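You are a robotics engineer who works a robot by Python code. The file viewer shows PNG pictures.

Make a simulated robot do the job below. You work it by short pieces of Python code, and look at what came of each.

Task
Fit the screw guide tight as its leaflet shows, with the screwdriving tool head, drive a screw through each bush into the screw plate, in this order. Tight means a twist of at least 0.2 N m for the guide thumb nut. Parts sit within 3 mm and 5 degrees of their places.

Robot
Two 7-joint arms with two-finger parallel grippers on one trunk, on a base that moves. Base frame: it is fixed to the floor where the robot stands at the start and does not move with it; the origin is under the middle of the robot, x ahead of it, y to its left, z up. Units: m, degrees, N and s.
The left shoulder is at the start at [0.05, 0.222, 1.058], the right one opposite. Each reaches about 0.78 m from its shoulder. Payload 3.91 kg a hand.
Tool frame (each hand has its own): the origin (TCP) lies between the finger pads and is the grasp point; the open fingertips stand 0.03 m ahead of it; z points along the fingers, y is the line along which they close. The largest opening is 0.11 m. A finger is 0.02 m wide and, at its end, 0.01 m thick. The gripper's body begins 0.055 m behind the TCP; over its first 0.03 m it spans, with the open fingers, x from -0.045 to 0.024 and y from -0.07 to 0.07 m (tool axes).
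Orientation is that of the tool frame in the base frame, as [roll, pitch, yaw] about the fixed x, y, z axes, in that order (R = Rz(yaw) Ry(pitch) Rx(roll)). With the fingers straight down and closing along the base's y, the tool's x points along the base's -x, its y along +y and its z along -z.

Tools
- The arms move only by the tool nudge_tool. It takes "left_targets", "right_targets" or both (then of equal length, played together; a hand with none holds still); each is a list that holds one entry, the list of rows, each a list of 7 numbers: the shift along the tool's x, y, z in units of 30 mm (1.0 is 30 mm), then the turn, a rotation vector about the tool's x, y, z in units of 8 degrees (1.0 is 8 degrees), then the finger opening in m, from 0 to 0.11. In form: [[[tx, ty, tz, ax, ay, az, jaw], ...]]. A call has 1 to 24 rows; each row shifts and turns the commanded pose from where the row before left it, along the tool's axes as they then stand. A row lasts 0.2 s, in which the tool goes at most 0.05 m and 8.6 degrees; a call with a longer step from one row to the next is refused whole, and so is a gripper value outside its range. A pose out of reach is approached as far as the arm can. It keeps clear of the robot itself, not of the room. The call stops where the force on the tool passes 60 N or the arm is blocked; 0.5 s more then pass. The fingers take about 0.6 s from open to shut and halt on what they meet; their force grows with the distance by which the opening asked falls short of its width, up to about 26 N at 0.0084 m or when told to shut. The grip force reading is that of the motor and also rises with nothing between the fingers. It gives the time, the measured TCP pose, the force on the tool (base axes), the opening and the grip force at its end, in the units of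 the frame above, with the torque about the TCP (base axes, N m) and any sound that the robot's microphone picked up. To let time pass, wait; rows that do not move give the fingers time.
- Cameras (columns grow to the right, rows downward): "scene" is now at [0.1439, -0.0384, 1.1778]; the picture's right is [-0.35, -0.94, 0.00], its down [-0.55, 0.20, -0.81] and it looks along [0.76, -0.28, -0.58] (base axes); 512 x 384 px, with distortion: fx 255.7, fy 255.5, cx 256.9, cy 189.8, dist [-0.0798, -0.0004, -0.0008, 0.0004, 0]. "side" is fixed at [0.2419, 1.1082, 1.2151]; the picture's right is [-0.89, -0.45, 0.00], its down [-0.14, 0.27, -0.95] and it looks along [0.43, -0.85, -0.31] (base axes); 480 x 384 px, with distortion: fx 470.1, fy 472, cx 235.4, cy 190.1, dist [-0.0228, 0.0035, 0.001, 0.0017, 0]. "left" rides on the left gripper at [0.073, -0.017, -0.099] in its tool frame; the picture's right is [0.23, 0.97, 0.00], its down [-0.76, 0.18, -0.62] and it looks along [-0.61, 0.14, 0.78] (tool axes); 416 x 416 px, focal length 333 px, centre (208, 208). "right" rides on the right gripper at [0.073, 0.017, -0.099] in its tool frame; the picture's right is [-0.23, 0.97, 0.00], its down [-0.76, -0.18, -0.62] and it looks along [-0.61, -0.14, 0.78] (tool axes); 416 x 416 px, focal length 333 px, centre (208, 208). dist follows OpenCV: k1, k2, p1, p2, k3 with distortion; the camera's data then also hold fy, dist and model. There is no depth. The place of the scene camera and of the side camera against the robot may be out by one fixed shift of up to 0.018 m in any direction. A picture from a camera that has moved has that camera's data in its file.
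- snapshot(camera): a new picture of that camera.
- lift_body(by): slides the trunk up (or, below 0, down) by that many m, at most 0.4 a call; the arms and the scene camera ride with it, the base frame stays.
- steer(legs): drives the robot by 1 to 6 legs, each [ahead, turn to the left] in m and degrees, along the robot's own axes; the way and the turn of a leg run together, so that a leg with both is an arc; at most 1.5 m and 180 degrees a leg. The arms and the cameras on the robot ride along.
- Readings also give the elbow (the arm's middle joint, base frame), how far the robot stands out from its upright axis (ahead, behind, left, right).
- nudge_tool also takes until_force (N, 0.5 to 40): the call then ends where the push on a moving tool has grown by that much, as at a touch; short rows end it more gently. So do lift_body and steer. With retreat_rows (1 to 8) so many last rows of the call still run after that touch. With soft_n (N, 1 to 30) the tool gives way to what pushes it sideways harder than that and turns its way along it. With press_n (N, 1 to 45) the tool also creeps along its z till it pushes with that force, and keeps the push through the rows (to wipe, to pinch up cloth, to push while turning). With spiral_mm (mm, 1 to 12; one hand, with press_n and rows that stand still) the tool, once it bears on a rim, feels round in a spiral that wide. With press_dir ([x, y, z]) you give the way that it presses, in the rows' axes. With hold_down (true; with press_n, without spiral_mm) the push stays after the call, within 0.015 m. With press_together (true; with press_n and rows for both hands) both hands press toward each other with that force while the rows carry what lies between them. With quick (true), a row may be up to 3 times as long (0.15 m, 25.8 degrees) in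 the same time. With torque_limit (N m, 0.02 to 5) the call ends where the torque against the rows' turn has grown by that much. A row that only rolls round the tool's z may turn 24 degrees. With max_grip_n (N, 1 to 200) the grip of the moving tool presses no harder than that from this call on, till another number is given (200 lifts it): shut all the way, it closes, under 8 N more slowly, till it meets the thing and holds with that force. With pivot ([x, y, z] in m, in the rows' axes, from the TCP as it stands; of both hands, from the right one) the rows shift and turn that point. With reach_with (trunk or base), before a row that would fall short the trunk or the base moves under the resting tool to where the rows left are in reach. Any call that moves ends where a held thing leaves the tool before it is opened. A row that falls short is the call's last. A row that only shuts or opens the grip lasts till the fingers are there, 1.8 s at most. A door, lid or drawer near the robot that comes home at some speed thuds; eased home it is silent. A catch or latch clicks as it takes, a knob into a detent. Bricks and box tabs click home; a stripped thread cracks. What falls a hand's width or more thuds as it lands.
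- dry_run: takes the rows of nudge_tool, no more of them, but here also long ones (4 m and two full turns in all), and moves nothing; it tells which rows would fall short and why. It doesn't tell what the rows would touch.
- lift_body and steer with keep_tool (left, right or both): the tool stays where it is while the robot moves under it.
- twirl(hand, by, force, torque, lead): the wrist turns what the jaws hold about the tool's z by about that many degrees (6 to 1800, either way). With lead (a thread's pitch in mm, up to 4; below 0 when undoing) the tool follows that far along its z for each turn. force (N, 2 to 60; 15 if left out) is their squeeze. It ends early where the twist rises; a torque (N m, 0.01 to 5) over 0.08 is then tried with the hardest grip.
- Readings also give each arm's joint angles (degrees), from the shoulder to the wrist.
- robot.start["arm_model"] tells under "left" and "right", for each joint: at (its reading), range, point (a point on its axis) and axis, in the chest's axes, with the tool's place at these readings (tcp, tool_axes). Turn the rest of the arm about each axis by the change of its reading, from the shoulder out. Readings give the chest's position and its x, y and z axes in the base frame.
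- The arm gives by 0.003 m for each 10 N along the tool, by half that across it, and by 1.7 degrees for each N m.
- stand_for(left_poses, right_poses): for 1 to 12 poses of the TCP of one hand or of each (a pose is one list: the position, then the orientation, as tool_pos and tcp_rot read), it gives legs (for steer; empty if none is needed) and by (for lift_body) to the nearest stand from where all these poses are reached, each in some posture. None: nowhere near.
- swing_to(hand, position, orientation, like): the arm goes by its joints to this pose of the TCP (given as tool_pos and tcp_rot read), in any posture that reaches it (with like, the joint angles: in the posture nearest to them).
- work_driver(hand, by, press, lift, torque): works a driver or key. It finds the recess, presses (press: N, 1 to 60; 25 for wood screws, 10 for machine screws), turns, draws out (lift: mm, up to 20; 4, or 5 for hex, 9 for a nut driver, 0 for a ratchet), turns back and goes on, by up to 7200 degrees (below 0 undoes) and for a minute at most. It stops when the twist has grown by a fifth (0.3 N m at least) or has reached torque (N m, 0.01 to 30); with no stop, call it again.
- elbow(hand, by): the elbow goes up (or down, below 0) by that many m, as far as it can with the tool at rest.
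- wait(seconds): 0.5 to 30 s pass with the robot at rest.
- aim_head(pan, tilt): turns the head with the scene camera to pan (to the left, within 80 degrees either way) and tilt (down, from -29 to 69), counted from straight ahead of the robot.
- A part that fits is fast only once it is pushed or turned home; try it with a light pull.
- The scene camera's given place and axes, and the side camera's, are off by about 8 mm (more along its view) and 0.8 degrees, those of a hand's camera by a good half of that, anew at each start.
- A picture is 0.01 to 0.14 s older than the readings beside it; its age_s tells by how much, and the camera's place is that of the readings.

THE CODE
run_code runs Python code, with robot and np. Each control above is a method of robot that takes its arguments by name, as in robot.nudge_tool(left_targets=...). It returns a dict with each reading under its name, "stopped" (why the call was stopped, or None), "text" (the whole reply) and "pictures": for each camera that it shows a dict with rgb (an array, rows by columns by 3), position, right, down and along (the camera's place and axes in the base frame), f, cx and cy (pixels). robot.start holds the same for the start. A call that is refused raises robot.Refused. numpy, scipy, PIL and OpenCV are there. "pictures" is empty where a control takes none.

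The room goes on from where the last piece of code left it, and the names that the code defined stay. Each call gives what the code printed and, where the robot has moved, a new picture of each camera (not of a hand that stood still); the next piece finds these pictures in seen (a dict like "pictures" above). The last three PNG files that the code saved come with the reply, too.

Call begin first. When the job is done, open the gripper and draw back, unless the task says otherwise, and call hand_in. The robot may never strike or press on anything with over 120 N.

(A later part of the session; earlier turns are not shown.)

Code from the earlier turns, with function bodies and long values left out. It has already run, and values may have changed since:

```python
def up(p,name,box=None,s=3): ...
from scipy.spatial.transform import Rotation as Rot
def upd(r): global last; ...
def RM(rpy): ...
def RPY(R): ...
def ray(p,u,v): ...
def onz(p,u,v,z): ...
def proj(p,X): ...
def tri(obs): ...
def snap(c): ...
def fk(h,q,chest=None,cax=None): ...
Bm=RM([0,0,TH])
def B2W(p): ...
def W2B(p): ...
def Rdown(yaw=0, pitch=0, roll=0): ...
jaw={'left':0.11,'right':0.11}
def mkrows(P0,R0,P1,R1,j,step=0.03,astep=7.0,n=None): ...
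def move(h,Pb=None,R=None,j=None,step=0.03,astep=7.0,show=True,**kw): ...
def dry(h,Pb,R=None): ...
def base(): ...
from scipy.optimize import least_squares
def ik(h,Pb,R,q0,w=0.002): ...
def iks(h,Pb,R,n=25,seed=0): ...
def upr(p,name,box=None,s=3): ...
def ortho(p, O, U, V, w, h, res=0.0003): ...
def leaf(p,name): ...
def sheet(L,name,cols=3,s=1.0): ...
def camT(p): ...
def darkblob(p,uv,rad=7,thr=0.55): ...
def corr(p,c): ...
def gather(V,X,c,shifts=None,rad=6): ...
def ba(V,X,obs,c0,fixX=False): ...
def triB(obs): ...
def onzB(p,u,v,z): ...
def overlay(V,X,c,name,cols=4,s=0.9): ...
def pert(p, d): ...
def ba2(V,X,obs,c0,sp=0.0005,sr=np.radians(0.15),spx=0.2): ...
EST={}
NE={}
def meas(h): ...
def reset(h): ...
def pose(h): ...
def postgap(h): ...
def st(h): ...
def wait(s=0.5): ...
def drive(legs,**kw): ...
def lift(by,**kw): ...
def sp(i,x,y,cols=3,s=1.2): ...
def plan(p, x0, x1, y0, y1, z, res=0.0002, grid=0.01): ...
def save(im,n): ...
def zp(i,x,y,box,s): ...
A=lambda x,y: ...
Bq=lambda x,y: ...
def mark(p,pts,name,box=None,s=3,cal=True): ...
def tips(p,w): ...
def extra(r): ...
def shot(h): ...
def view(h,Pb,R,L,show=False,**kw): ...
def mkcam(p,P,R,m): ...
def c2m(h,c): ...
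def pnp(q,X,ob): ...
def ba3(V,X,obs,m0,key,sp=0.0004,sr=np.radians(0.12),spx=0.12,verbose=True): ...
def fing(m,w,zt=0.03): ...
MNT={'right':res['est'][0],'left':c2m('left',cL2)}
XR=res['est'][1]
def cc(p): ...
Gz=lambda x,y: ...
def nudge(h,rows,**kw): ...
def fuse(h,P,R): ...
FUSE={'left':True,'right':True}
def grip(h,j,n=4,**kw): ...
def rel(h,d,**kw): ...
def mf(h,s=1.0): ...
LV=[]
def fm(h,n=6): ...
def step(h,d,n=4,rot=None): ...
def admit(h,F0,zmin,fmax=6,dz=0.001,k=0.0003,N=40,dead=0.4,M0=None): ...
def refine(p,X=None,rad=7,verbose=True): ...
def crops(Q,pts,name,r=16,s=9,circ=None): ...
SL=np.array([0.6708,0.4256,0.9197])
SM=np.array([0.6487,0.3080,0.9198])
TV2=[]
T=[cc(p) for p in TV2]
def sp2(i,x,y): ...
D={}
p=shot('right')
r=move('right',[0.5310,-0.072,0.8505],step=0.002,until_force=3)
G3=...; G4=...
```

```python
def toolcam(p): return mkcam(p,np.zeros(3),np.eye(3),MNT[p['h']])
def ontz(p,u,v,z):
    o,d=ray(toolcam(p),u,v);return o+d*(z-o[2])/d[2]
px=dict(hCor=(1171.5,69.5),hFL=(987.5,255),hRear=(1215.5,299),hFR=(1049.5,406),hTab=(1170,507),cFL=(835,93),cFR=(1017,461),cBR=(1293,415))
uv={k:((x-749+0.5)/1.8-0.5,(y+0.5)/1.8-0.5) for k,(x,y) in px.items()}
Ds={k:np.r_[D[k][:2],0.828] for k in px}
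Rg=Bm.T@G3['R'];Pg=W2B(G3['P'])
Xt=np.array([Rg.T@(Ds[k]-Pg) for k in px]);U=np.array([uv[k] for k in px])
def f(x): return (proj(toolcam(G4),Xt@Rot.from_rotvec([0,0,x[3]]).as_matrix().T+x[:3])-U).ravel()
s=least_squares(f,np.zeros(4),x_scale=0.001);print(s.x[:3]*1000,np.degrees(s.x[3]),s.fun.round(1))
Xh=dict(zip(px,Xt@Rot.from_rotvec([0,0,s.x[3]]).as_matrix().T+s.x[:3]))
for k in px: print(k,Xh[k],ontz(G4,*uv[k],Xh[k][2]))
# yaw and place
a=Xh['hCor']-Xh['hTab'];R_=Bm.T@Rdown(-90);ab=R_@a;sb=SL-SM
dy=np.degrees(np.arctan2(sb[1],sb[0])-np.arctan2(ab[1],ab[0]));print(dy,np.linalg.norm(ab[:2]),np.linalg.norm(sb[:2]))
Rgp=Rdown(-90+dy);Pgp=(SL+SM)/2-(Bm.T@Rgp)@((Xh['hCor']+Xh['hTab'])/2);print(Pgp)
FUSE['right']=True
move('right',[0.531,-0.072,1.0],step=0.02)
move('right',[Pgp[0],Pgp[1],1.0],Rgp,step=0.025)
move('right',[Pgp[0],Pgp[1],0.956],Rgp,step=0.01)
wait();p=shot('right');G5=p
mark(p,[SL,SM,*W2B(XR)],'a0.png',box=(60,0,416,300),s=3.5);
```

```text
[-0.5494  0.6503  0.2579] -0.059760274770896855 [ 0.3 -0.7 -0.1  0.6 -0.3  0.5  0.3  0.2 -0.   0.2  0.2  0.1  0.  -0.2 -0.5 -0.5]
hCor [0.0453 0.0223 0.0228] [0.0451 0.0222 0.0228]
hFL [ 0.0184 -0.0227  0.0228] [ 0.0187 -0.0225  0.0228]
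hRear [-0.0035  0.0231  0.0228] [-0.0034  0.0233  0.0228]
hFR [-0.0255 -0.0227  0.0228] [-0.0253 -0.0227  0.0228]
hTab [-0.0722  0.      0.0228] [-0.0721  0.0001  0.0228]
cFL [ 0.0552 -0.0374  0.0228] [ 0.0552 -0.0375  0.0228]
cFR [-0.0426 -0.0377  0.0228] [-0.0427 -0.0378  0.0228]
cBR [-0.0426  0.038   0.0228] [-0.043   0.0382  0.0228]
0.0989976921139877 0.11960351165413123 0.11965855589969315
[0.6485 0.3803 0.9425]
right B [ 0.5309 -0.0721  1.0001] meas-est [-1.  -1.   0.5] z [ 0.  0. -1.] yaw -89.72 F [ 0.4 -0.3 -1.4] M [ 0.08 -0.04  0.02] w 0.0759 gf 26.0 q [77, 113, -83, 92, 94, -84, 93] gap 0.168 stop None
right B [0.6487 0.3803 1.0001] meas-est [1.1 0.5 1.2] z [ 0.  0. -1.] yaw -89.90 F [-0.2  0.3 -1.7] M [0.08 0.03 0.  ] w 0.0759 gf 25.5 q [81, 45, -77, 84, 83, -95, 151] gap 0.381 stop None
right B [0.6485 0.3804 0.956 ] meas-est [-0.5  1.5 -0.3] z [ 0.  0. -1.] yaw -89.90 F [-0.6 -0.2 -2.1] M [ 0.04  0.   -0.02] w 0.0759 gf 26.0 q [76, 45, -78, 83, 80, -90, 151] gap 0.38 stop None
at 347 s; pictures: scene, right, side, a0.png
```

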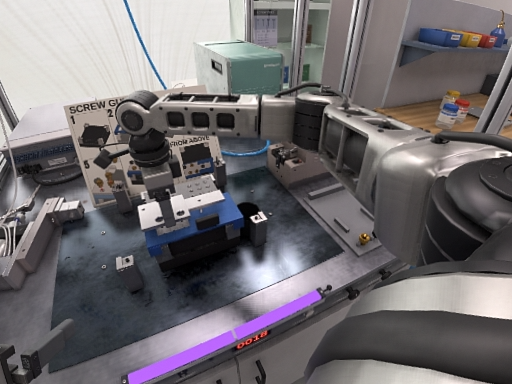

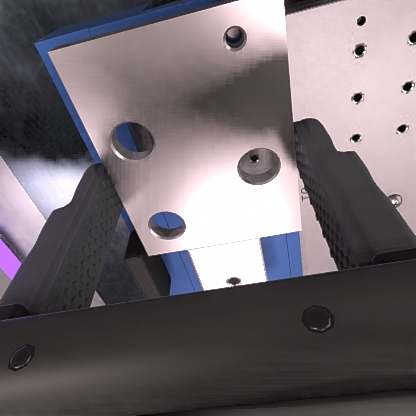

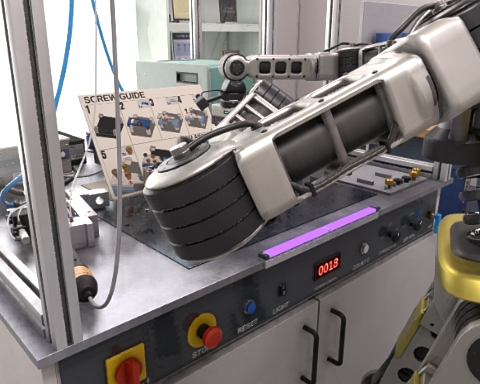

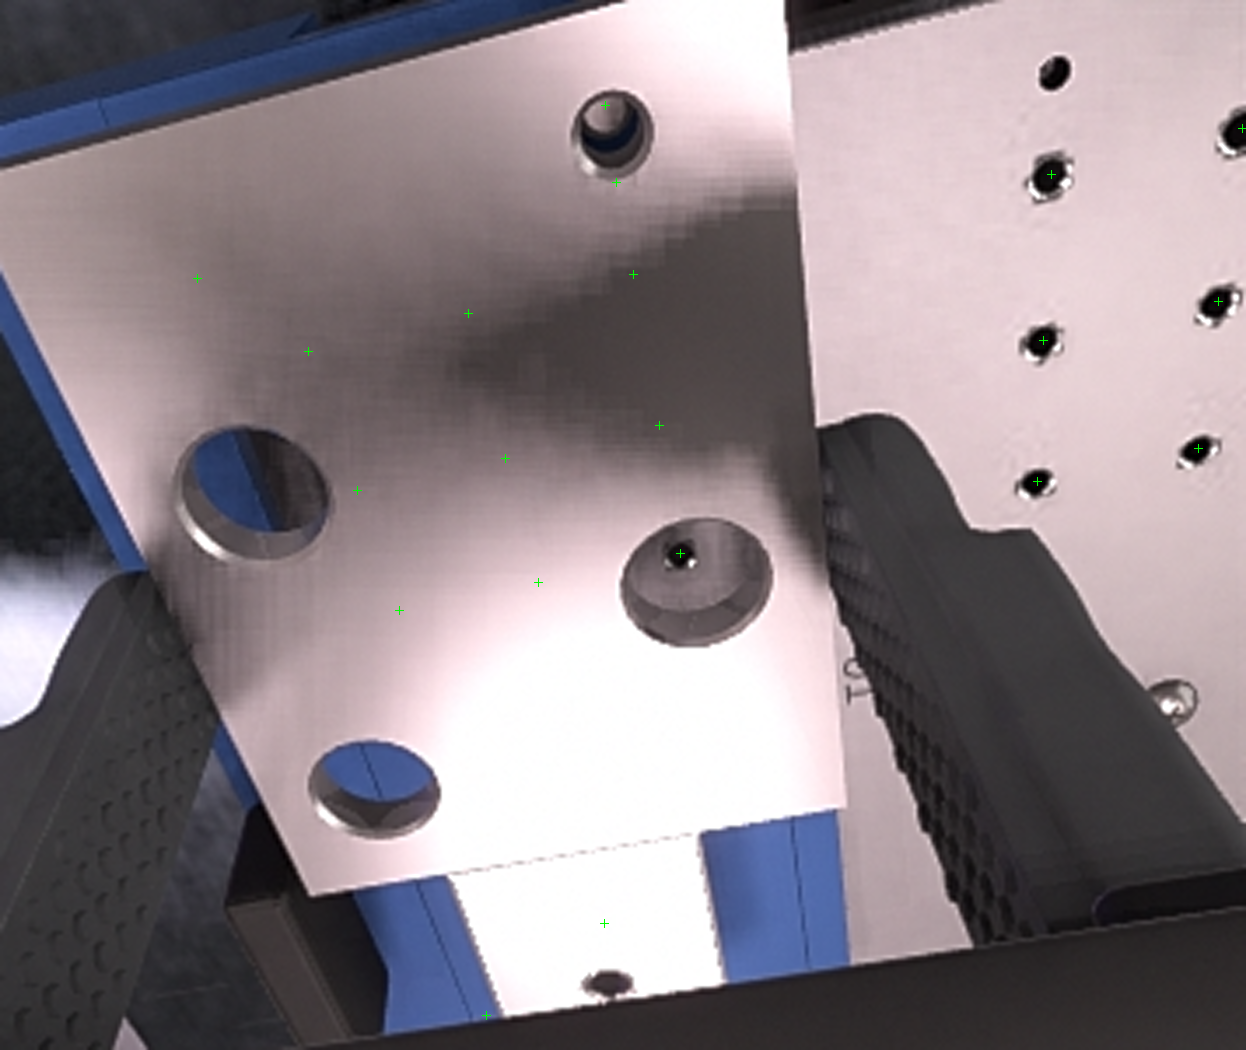

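```python
def relock(p,rot=False):
    q,d=refine(p)
    if d is not None:
        h=p['h'];P,R=pose(h)
        if rot: EST[h]=(P+d[:3],Rot.from_rotvec(d[3:]).as_matrix()@R)
        else: EST[h]=(P+d[:3],R)
        NE[h]=10
    return q
FUSE['right']=False
relock(G5)
move('right',[Pgp[0],Pgp[1],0.9525],Rgp)
F0,M0=fm('right',3)
F=admit('right',F0,0.927,M0=M0,fmax=4)
p=shot('right');up(p,'a0.png',box=(60,0,416,300),s=3)
```

```text
refine n 4 dP [ 0.35  0.1  -0.24] dR [-0.01  0.03 -0.07]
right B [0.6485 0.3803 0.9525] meas-est [-1.1  1.1  0.7] z [ 0. -0. -1.] yaw -89.90 F [ 0.2  0.5 -2. ] M [ 0.04 -0.   -0.01] w 0.0759 gf 26.0 q [75, 45, -78, 83, 80, -90, 151] gap 0.38 stop None
[0.6485 0.3803 0.9525] [ 0.3  0.4 -0.1] [0.03 0.01 0.01]
[0.6485 0.3803 0.9515] [ 0.4  0.  -0.2] [-0.01  0.01  0.  ]
[0.6485 0.3803 0.9505] [ 0.4 -0.   0. ] [ 0.01 -0.01  0.02]
[0.6485 0.3803 0.9495] [-0.   0.2  0.2] [-0.02  0.02  0.  ]
[0.6485 0.3803 0.9485] [-1.2 -0.3  2.6] [-0.08  0.08 -0.01]
[0.6482 0.3803 0.9475] [ 0.4 -0.6 -0.5] [0.   0.01 0.03]
[0.6482 0.3801 0.9465] [-0.   0.2 -0.2] [-0.04  0.    0.02]
[0.6482 0.3801 0.9455] [ 0.3  0.3 -0. ] [0.01 0.03 0.  ]
[0.6482 0.3801 0.9445] [0.3 0.9 0.3] [ 0.04 -0.01  0.03]
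[0.6482 0.3804 0.9435] [0.2 0.4 0.3] [-0.04 -0.03  0.05]
[0.6482 0.3805 0.9425] [ 0.1  0.3 -0.2] [ 0.01 -0.01  0.02]
[0.6482 0.3805 0.9415] [ 0.   0.2 -0.1] [0.   0.01 0.03]
[0.6482 0.3805 0.9405] [ 0.1  0.5 -0.2] [0.02 0.04 0.01]
[0.6482 0.3806 0.9395] [-0.1  0.4  0.1] [-0.04  0.01  0.03]
[0.6482 0.3806 0.9385] [0.  0.1 0.1] [0.04 0.01 0.01]
[0.6482 0.3806 0.9375] [ 0.  -0.  -0.3] [-0.04 -0.01  0.02]
[0.6482 0.3806 0.9365] [-0.3  0.3 -0.2] [-0.01  0.   -0.03]
[0.6482 0.3806 0.9355] [-0.2 -0.2 -0.2] [0.04 0.05 0.01]
[0.6482 0.3806 0.9345] [-0.3  0.4  0.1] [-0.01  0.    0.01]
[0.6482 0.3806 0.9335] [-0.4  0.3 -0.1] [0.   0.01 0.03]
[0.648  0.3806 0.9325] [0.2 0.4 0. ] [ 0.05 -0.01  0.  ]
[0.648  0.3806 0.9315] [-0.  -0.  -0.3] [-0.01  0.   -0.03]
[0.648  0.3806 0.9305] [ 0.7 -0.4  0.4] [-0.06 -0.    0.  ]
[0.6482 0.3805 0.9295] [ 0.2 -0.1  1.8] [-0.12  0.04  0.03]
[0.6482 0.3805 0.9285] [0.6 0.2 4.2] [-0.05  0.1   0.03]
at 376 s; pictures: scene, right, side, a0.png
```

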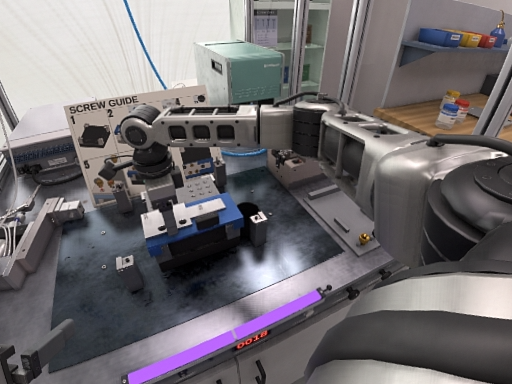

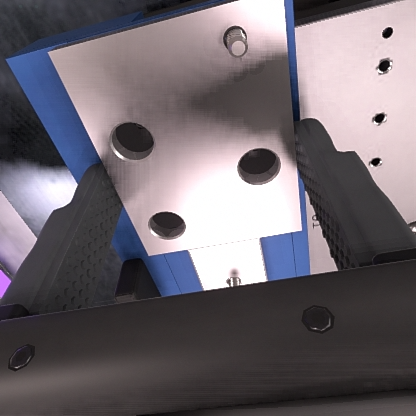

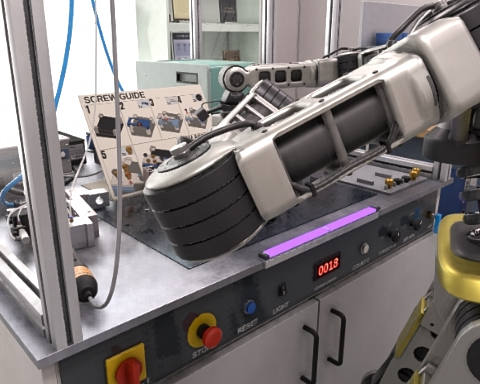

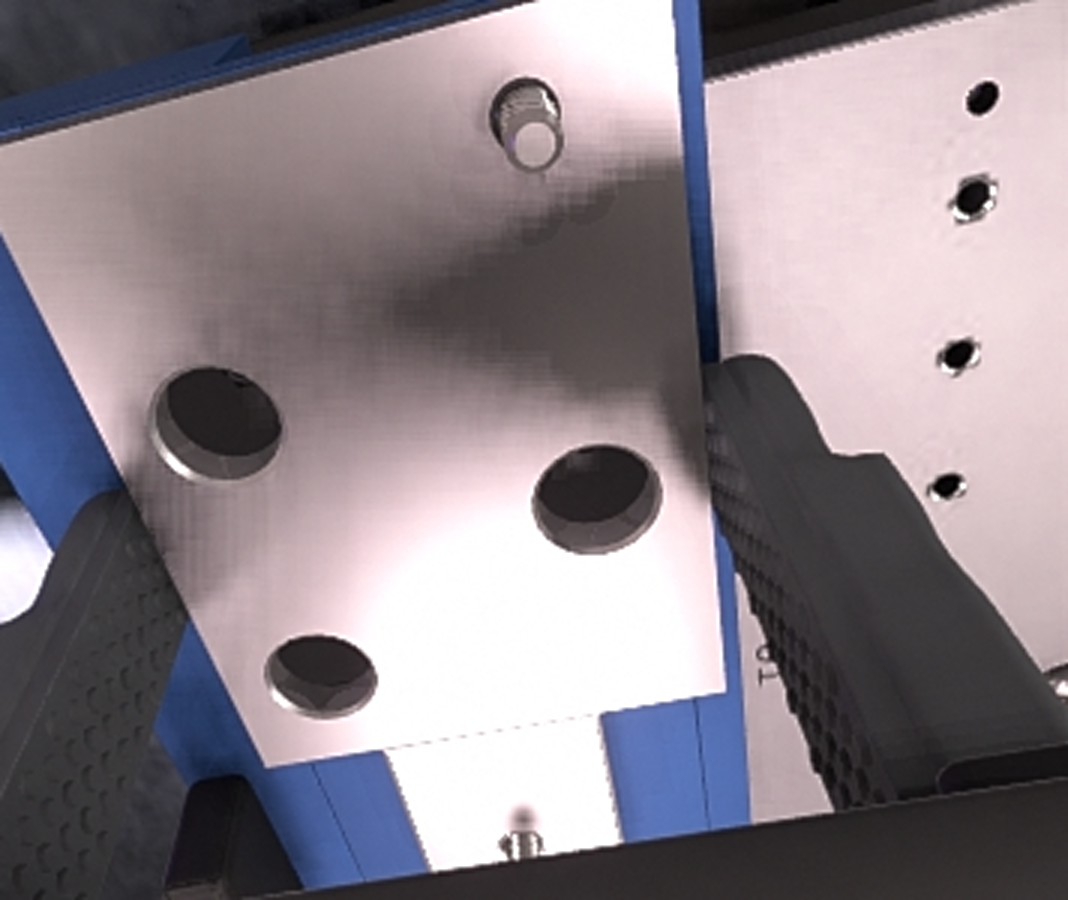

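```python
rel('right',[0,0,0.0012],show=False)
grip('right',0.092)
rel('right',[0,0,0.06],step=0.015)
FUSE['right']=True
jaw['right']=0.11
BV=[]
for Pb,R in [([0.67,0.39,1.0],Rdown(-90,0)),([0.64,0.37,1.01],Rdown(0,0)),([0.67,0.33,1.01],Rdown(90,0)),([0.60,0.36,1.02],Rdown(0,20))]:
    view('right',Pb,R,BV)
sheet([p['rgb'][:320] for p in BV],'a0.png',cols=2,s=1.8)
T=[refine(p)[0] for p in BV]
crops(T,[SL,SM],'a1.png',r=18,s=10,circ=[(0.0025,0),(0.0037,-0.012)])
```

```text
right B [0.6482 0.3805 0.9297] meas-est [-1.2 -0.4  1.1] z [ 0. -0. -1.] yaw -89.90 F [-1.1 -1.5  0.2] M [-0.01  0.04  0.04] w 0.0921 gf 0.8 q [73, 45, -78, 82, 78, -88, 151] gap 0.381 stop None
right B [0.6482 0.3805 0.9897] meas-est [ 0.7 -0.4  1. ] z [ 0. -0. -1.] yaw -89.90 F [ 0.2 -0.  -0.1] M [-0.    0.03  0.02] w 0.0919 gf 0.1 q [78, 45, -75, 84, 81, -95, 151] gap 0.381 stop None
refine n 7 dP [-0.02 -0.09  0.46] dR [0.01 0.03 0.17]
refine n 9 dP [-0.17 -0.72  0.44] dR [-0.04 -0.02 -0.05]
refine n 9 dP [-0.46 -0.67  0.57] dR [ 0.03  0.04 -0.18]
refine n 9 dP [-0.19 -0.09 -0.42] dR [-0.01  0.04 -0.  ]
at 391 s; pictures: scene, right, side, a0.png, a1.png
```

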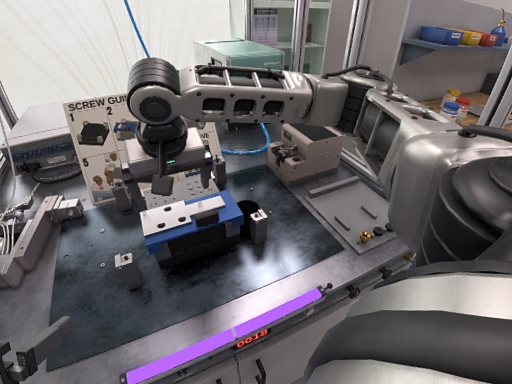

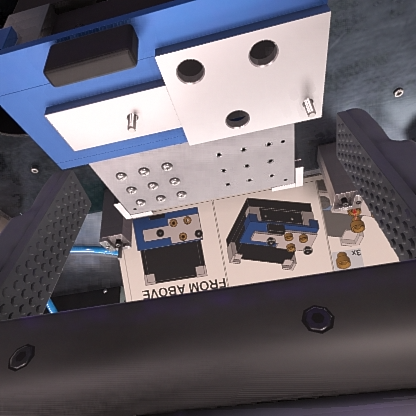

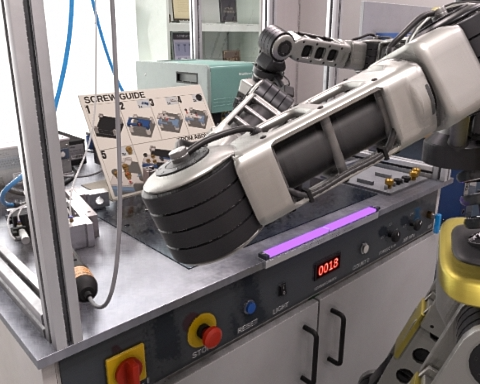

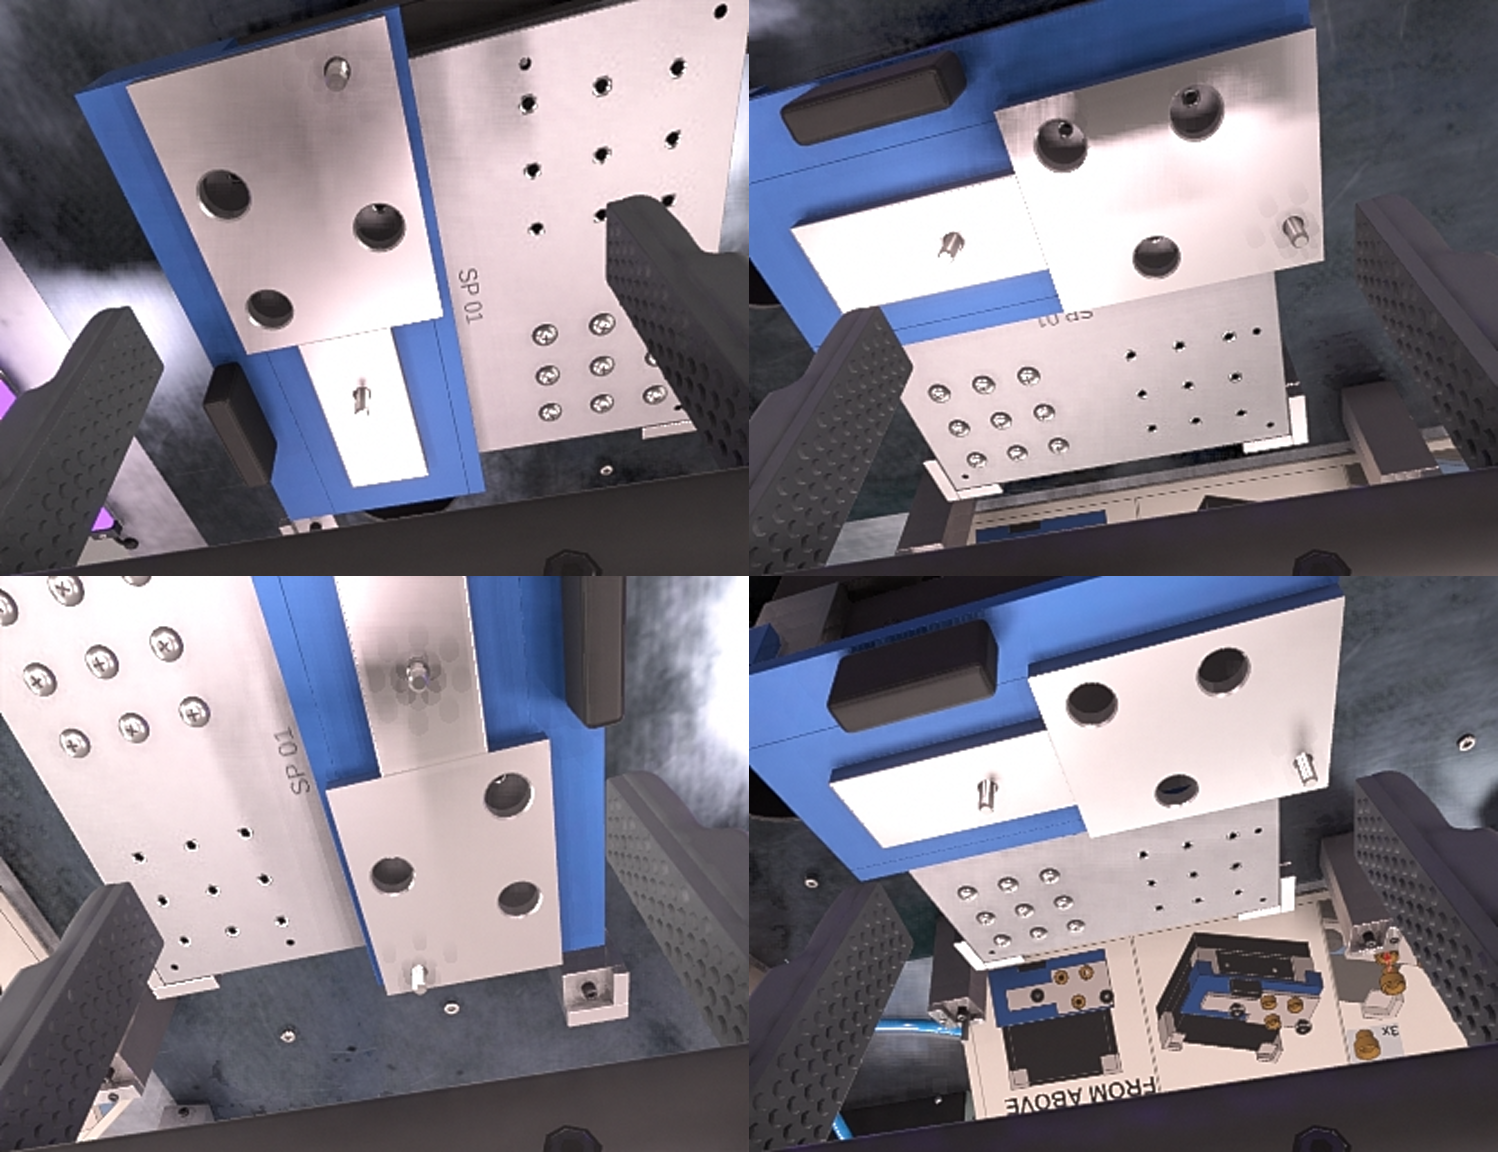

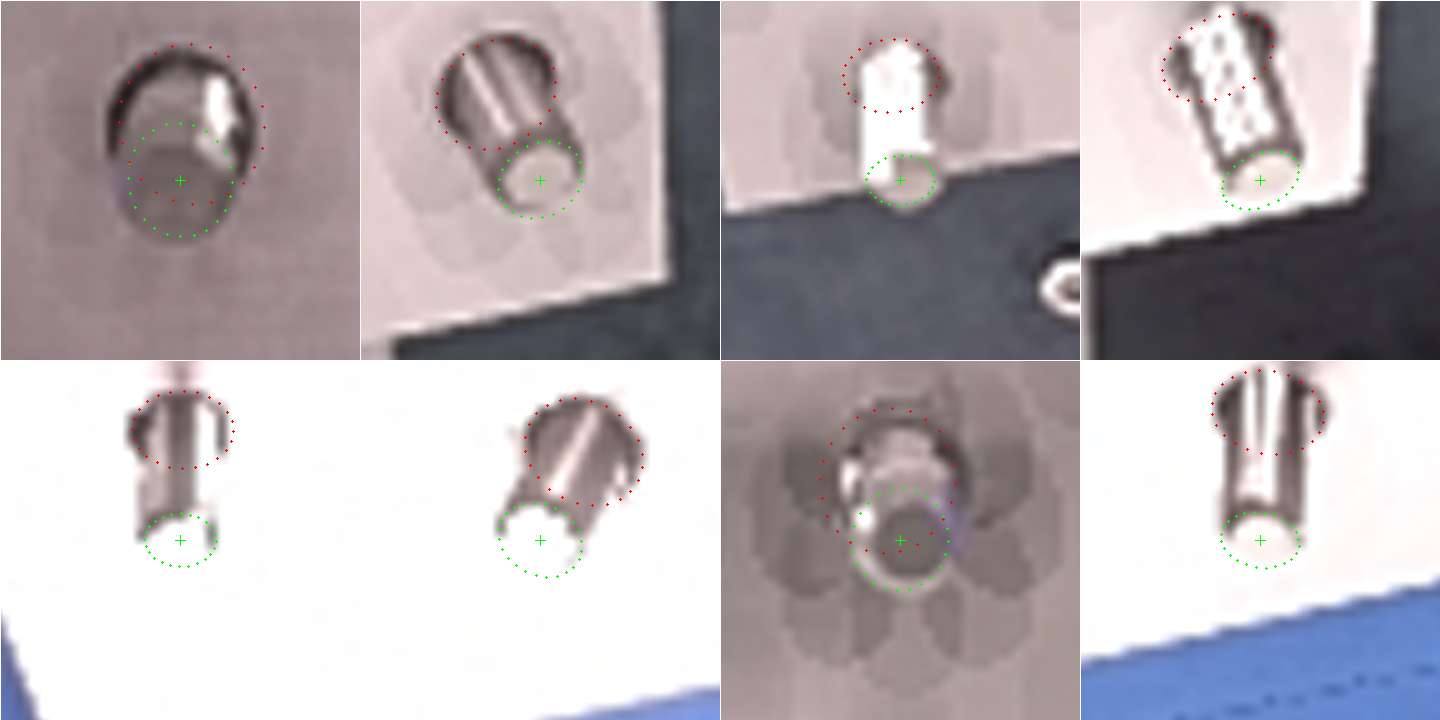

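```python
SL=np.array([0.6706,0.4254,0.9197]);SM=np.array([0.6483,0.3080,0.9198])
move('right',[0.55,0.15,1.02],Rdown(-45,0),j=0.04,show=False)
N1=D['nut1']
move('right',[N1[0],N1[1],0.95],Rdown(-90,0),show=False)
move('right',[N1[0],N1[1],0.868],step=0.015)
wait();p=shot('right');G6=p
crops([cc(p)],[N1],'a0.png',r=45,s=8,circ=[(0.0025,0),(0.0125,0),(0.0125,-0.010)])
```

```text
right B [ 0.4657 -0.0901  0.868 ] meas-est [-1.8  0.7  0.2] z [-0.  0. -1.] yaw -89.98 F [-0.5 -0.1 -1. ] M [-0.03  0.04 -0.02] w 0.0399 gf 0.1 q [75, 117, -109, 94, 94, -57, 89] gap 0.152 stop None
at 397 s; pictures: scene, right, side, a0.png
```

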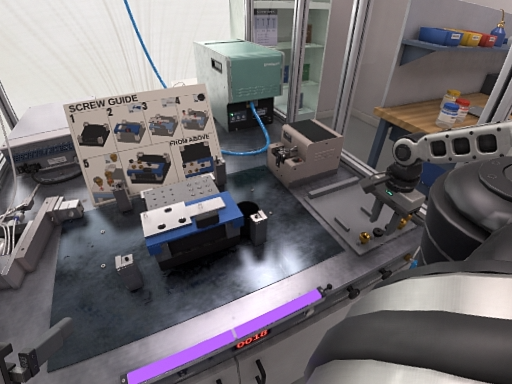

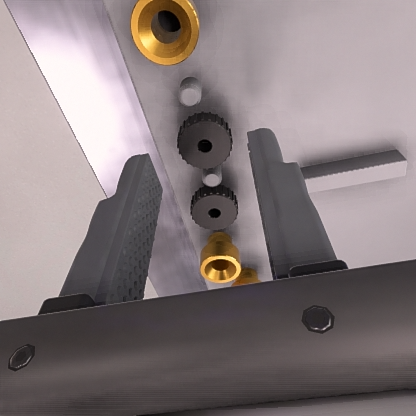

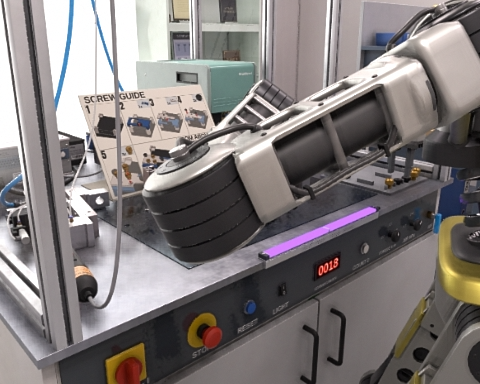

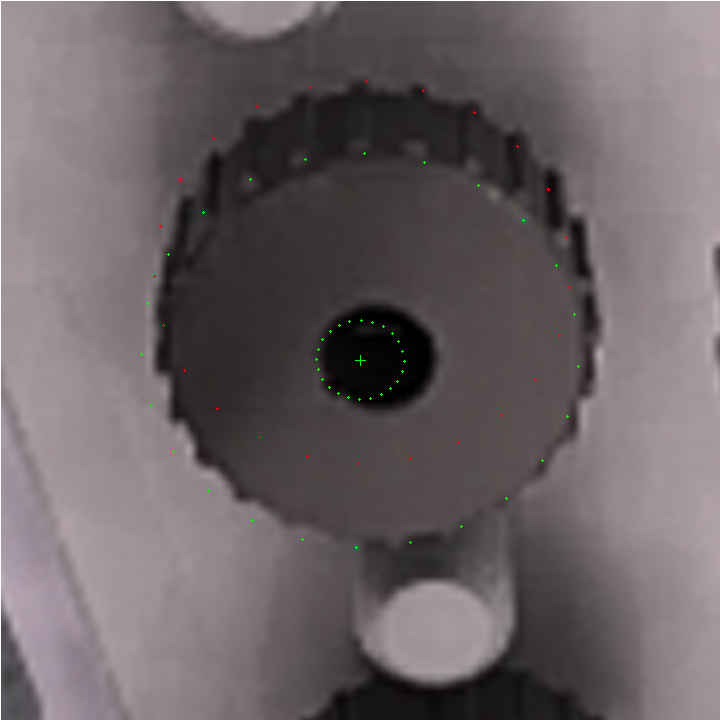

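```python
def holecentre(p,uv,rad=10):
    g=p['rgb'].astype(float).mean(2);u,v=int(round(uv[0])),int(round(uv[1]))
    w=g[v-rad:v+rad+1,u-rad:u+rad+1];lo=np.percentile(w,5);hi=np.median(np.r_[w[0],w[-1],w[:,0],w[:,-1]])
    m=np.clip((hi-w)/(hi-lo),0,1);m=np.where(m>0.5,1.0,0)
    from scipy import ndimage as ni
    lab,n=ni.label(m>0);k=lab[rad,rad];m=(lab==k)
    yy,xx=np.mgrid[:w.shape[0],:w.shape[1]]
    return np.array([u-rad+(m*xx).sum()/m.sum(),v-rad+(m*yy).sum()/m.sum()]),np.sqrt(m.sum()/np.pi)
uv,rr=holecentre(G6,proj(cc(G6),B2W(N1)),12);N1b=onzB(cc(G6),*uv,0.8241);print(uv,rr,N1b)
FUSE['right']=False
move('right',[N1b[0],N1b[1],0.86],show=False,j=0.036)
r=move('right',[N1b[0],N1b[1],0.8425],step=0.003,until_force=3)
if not r['stopped']:
    G7=shot('right')
    grip('right',0.0,max_grip_n=20)
    print(fm('right',2))
    rel('right',[0,0,0.03],step=0.006)
    G8=shot('right')
    for g in (G7,G8):
        uv,rr=holecentre(g,proj(toolcam(g),[0,0,0.0184]),14);print(uv,rr,ontz(g,*uv,0.0184))
    sheet([G7['rgb'][100:280,120:300],G8['rgb'][100:280,120:300]],'a0.png',cols=2,s=4)
```

```text
[204.3673 145.4354] 6.840435166640879 [ 0.4669 -0.0902  0.8241]
right B [ 0.4669 -0.0902  0.8425] meas-est [-1.3  0.5  1. ] z [-0.  0. -1.] yaw -89.98 F [-0.2 -0.2  0.8] M [ 0.01 -0.02 -0.01] w 0.0359 gf 0.1 q [76, 113, -114, 92, 95, -52, 90] gap 0.152 stop None
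right B [ 0.4669 -0.0902  0.8425] meas-est [-1.2  0.5  1. ] z [-0.  0. -1.] yaw -89.98 F [-0.6  1.2 -0.2] M [-0.01  0.01 -0.01] w 0.0247 gf 17.5 q [76, 113, -114, 92, 95, -52, 90] gap 0.152 stop None
(array([-0.02,  0.04, -0.05]), array([-0.009, -0.019,  0.01 ]))
right B [ 0.4669 -0.0902  0.8725] meas-est [-0.3  1.1  0.8] z [-0.  0. -1.] yaw -89.98 F [ 0.7  0.4 -0.3] M [ 0.01 -0.01  0.  ] w 0.0247 gf 18.1 q [74, 117, -108, 95, 95, -57, 90] gap 0.152 stop None
[200.5892 175.4649] 7.673807981960539 [ 0.0003 -0.      0.0184]
[201.5208 176.0833] 7.817640190446719 [-0.      0.0003  0.0184]
at 404 s; pictures: scene, right, side, a0.png
```

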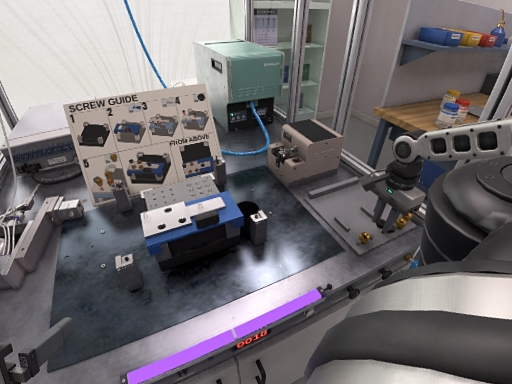

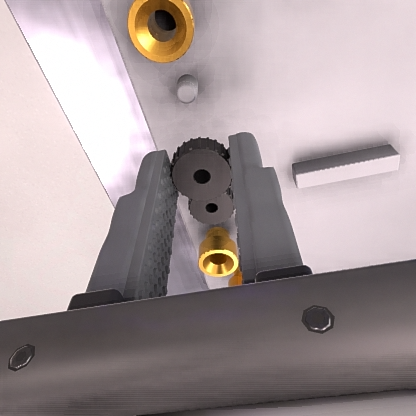

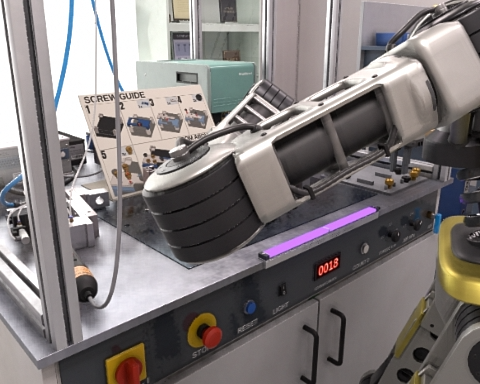

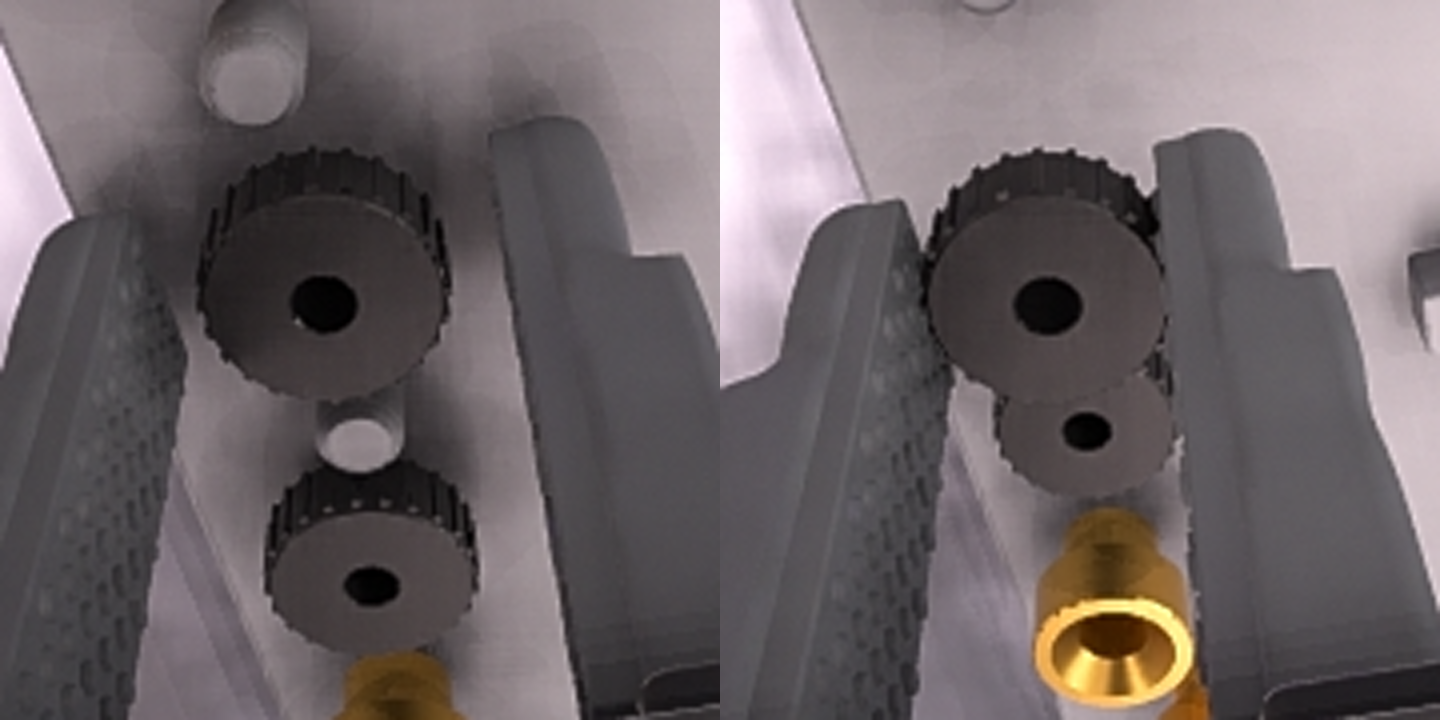

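```python
FUSE['right']=True
move('right',[0.467,-0.09,1.0],step=0.025,show=False)
move('right',[SM[0],SM[1],1.0],Rdown(60),step=0.025,show=False)
move('right',[SM[0],SM[1],0.966],step=0.01)
view('left',[0.50,0.46,0.97],Rdown(-35,55),LV,show=True)
wait();p=shot('right');relock(p);FUSE['right']=False
mark(p,[SM,SL,*W2B(XR)],'a0.png',box=(0,0,416,300),s=3)
upr(LV[-1],'a1.png',box=(50,30,330,230),s=4)
```

```text
right B [0.6482 0.308  0.966 ] meas-est [-0.6 -0.3  0.2] z [-0. -0. -1.] yaw 59.96 F [-0.2  0.2  0.8] M [ 0.02  0.01 -0.01] w 0.0247 gf 17.5 q [76, 57, -76, 89, 82, -91, -3] gap 0.322 stop None
left B [0.4999 0.4599 0.9699] meas-est [-0.4 -0.1 -0.3] z [ 0.672 -0.469 -0.574] yaw -34.93 F [0.2 0.9 0.3] M [ 0.03 -0.02  0.01] w 0.1098 gf 0.1 q [60, 16, -81, 109, -148, 51, -141] gap 0.191 stop None
refine n 3 dP [-0.21 -0.58  0.1 ] dR [ 0.03 -0.04 -0.07]
at 414 s; pictures: scene, right, left, side, a0.png, a1.png
```

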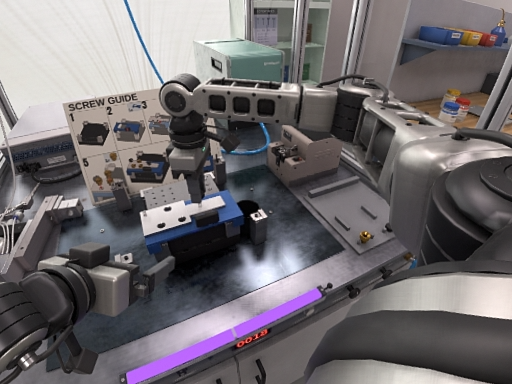

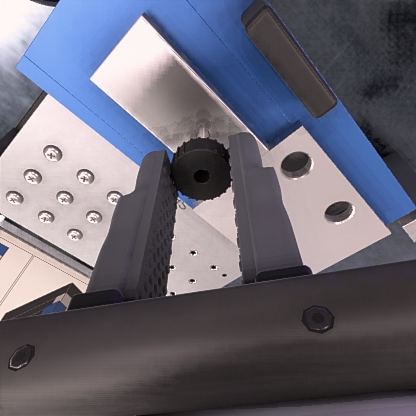

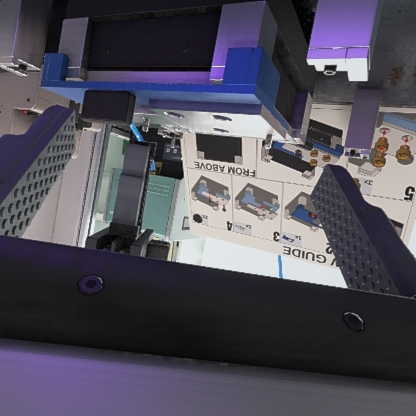

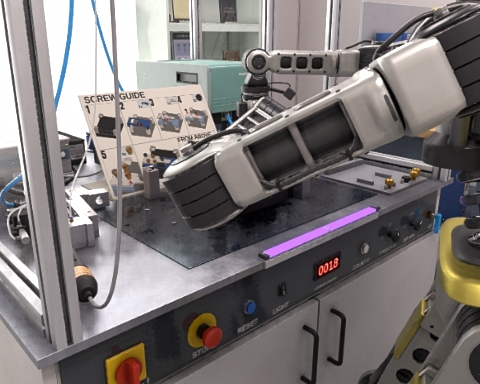

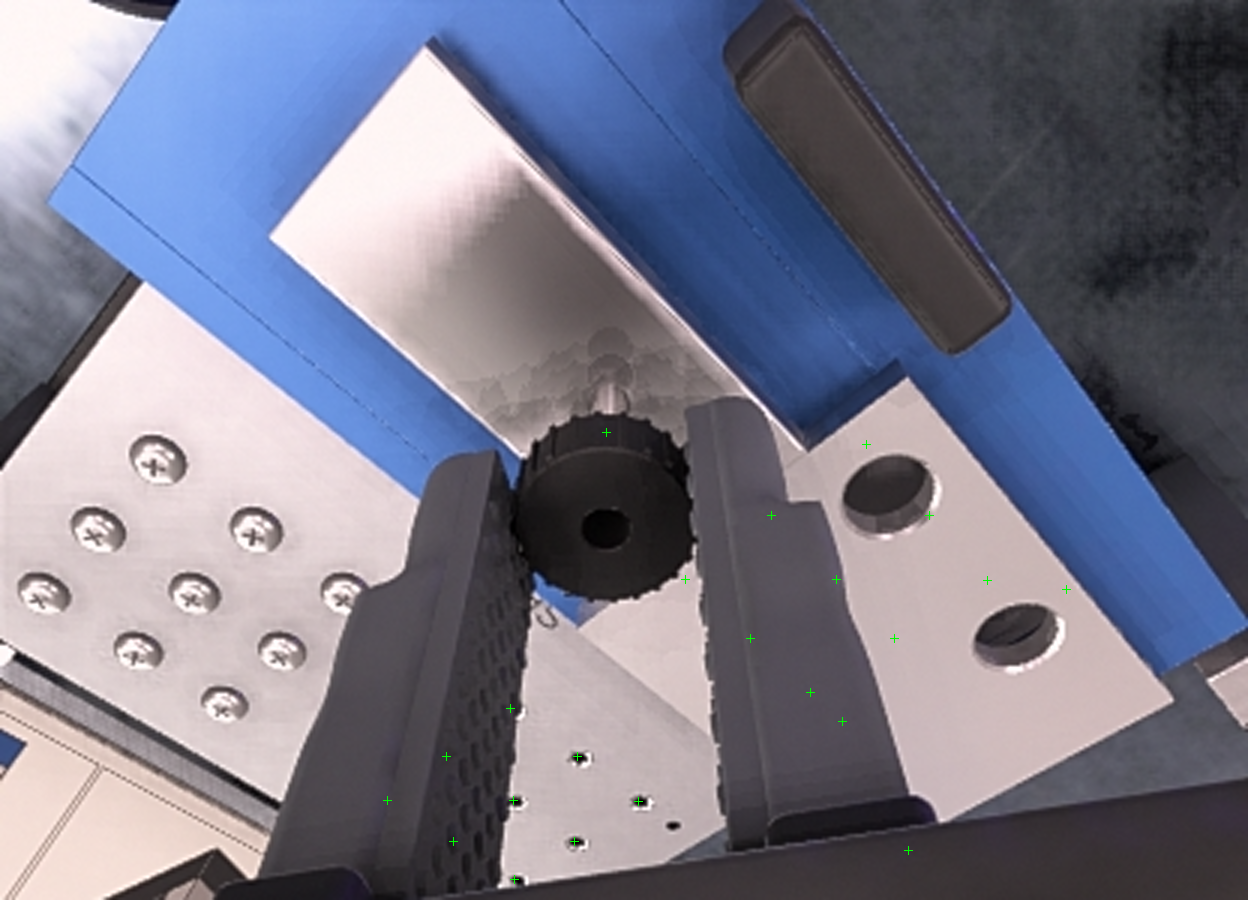

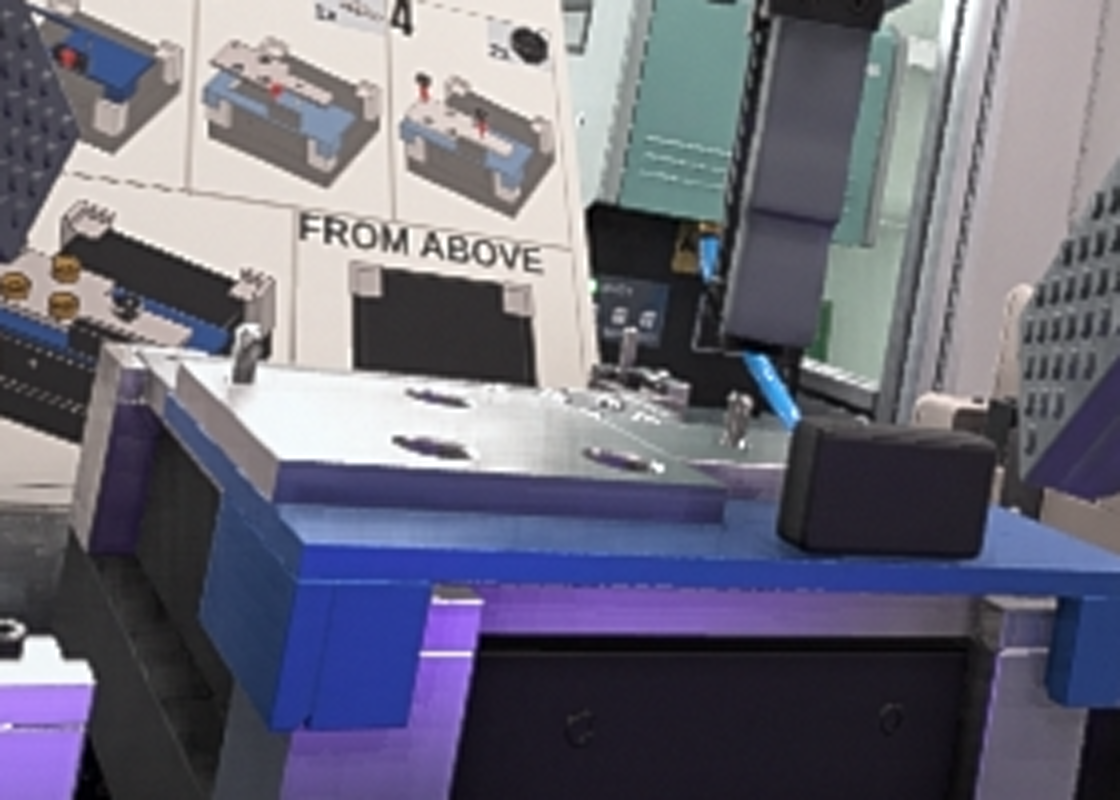

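```python
def over(h,X,off,z,R=None,**kw):
    R=pose(h)[1] if R is None else R
    o=(Bm.T@R)@np.array(off);return move(h,[X[0]-o[0],X[1]-o[1],z],R,**kw)
noff=[0,0.0003,0]
over('right',SM,noff,0.966,Rdown(138))
wait();p=shot('right');relock(p)
pl=shot('left');upr(pl,'a1.png',box=(90,100,190,180),s=10)
crops([cc(p)],[SM-[0,0,0.012]],'a0.png',r=45,s=8,circ=[(0.0037,0)])
```

```text
right B [0.6485 0.3082 0.966 ] meas-est [0.4 1.7 0.3] z [-0. -0. -1.] yaw 138.00 F [-0.2 -0.6 -0.8] M [-0.04 -0.03 -0.03] w 0.0247 gf 17.5 q [76, 57, -77, 89, 82, -91, -81] gap 0.324 stop None
refine n 3 dP [ 0.33  0.48 -0.28] dR [-0.   -0.   -0.18]
at 417 s; pictures: scene, right, side, a1.png, a0.png
```

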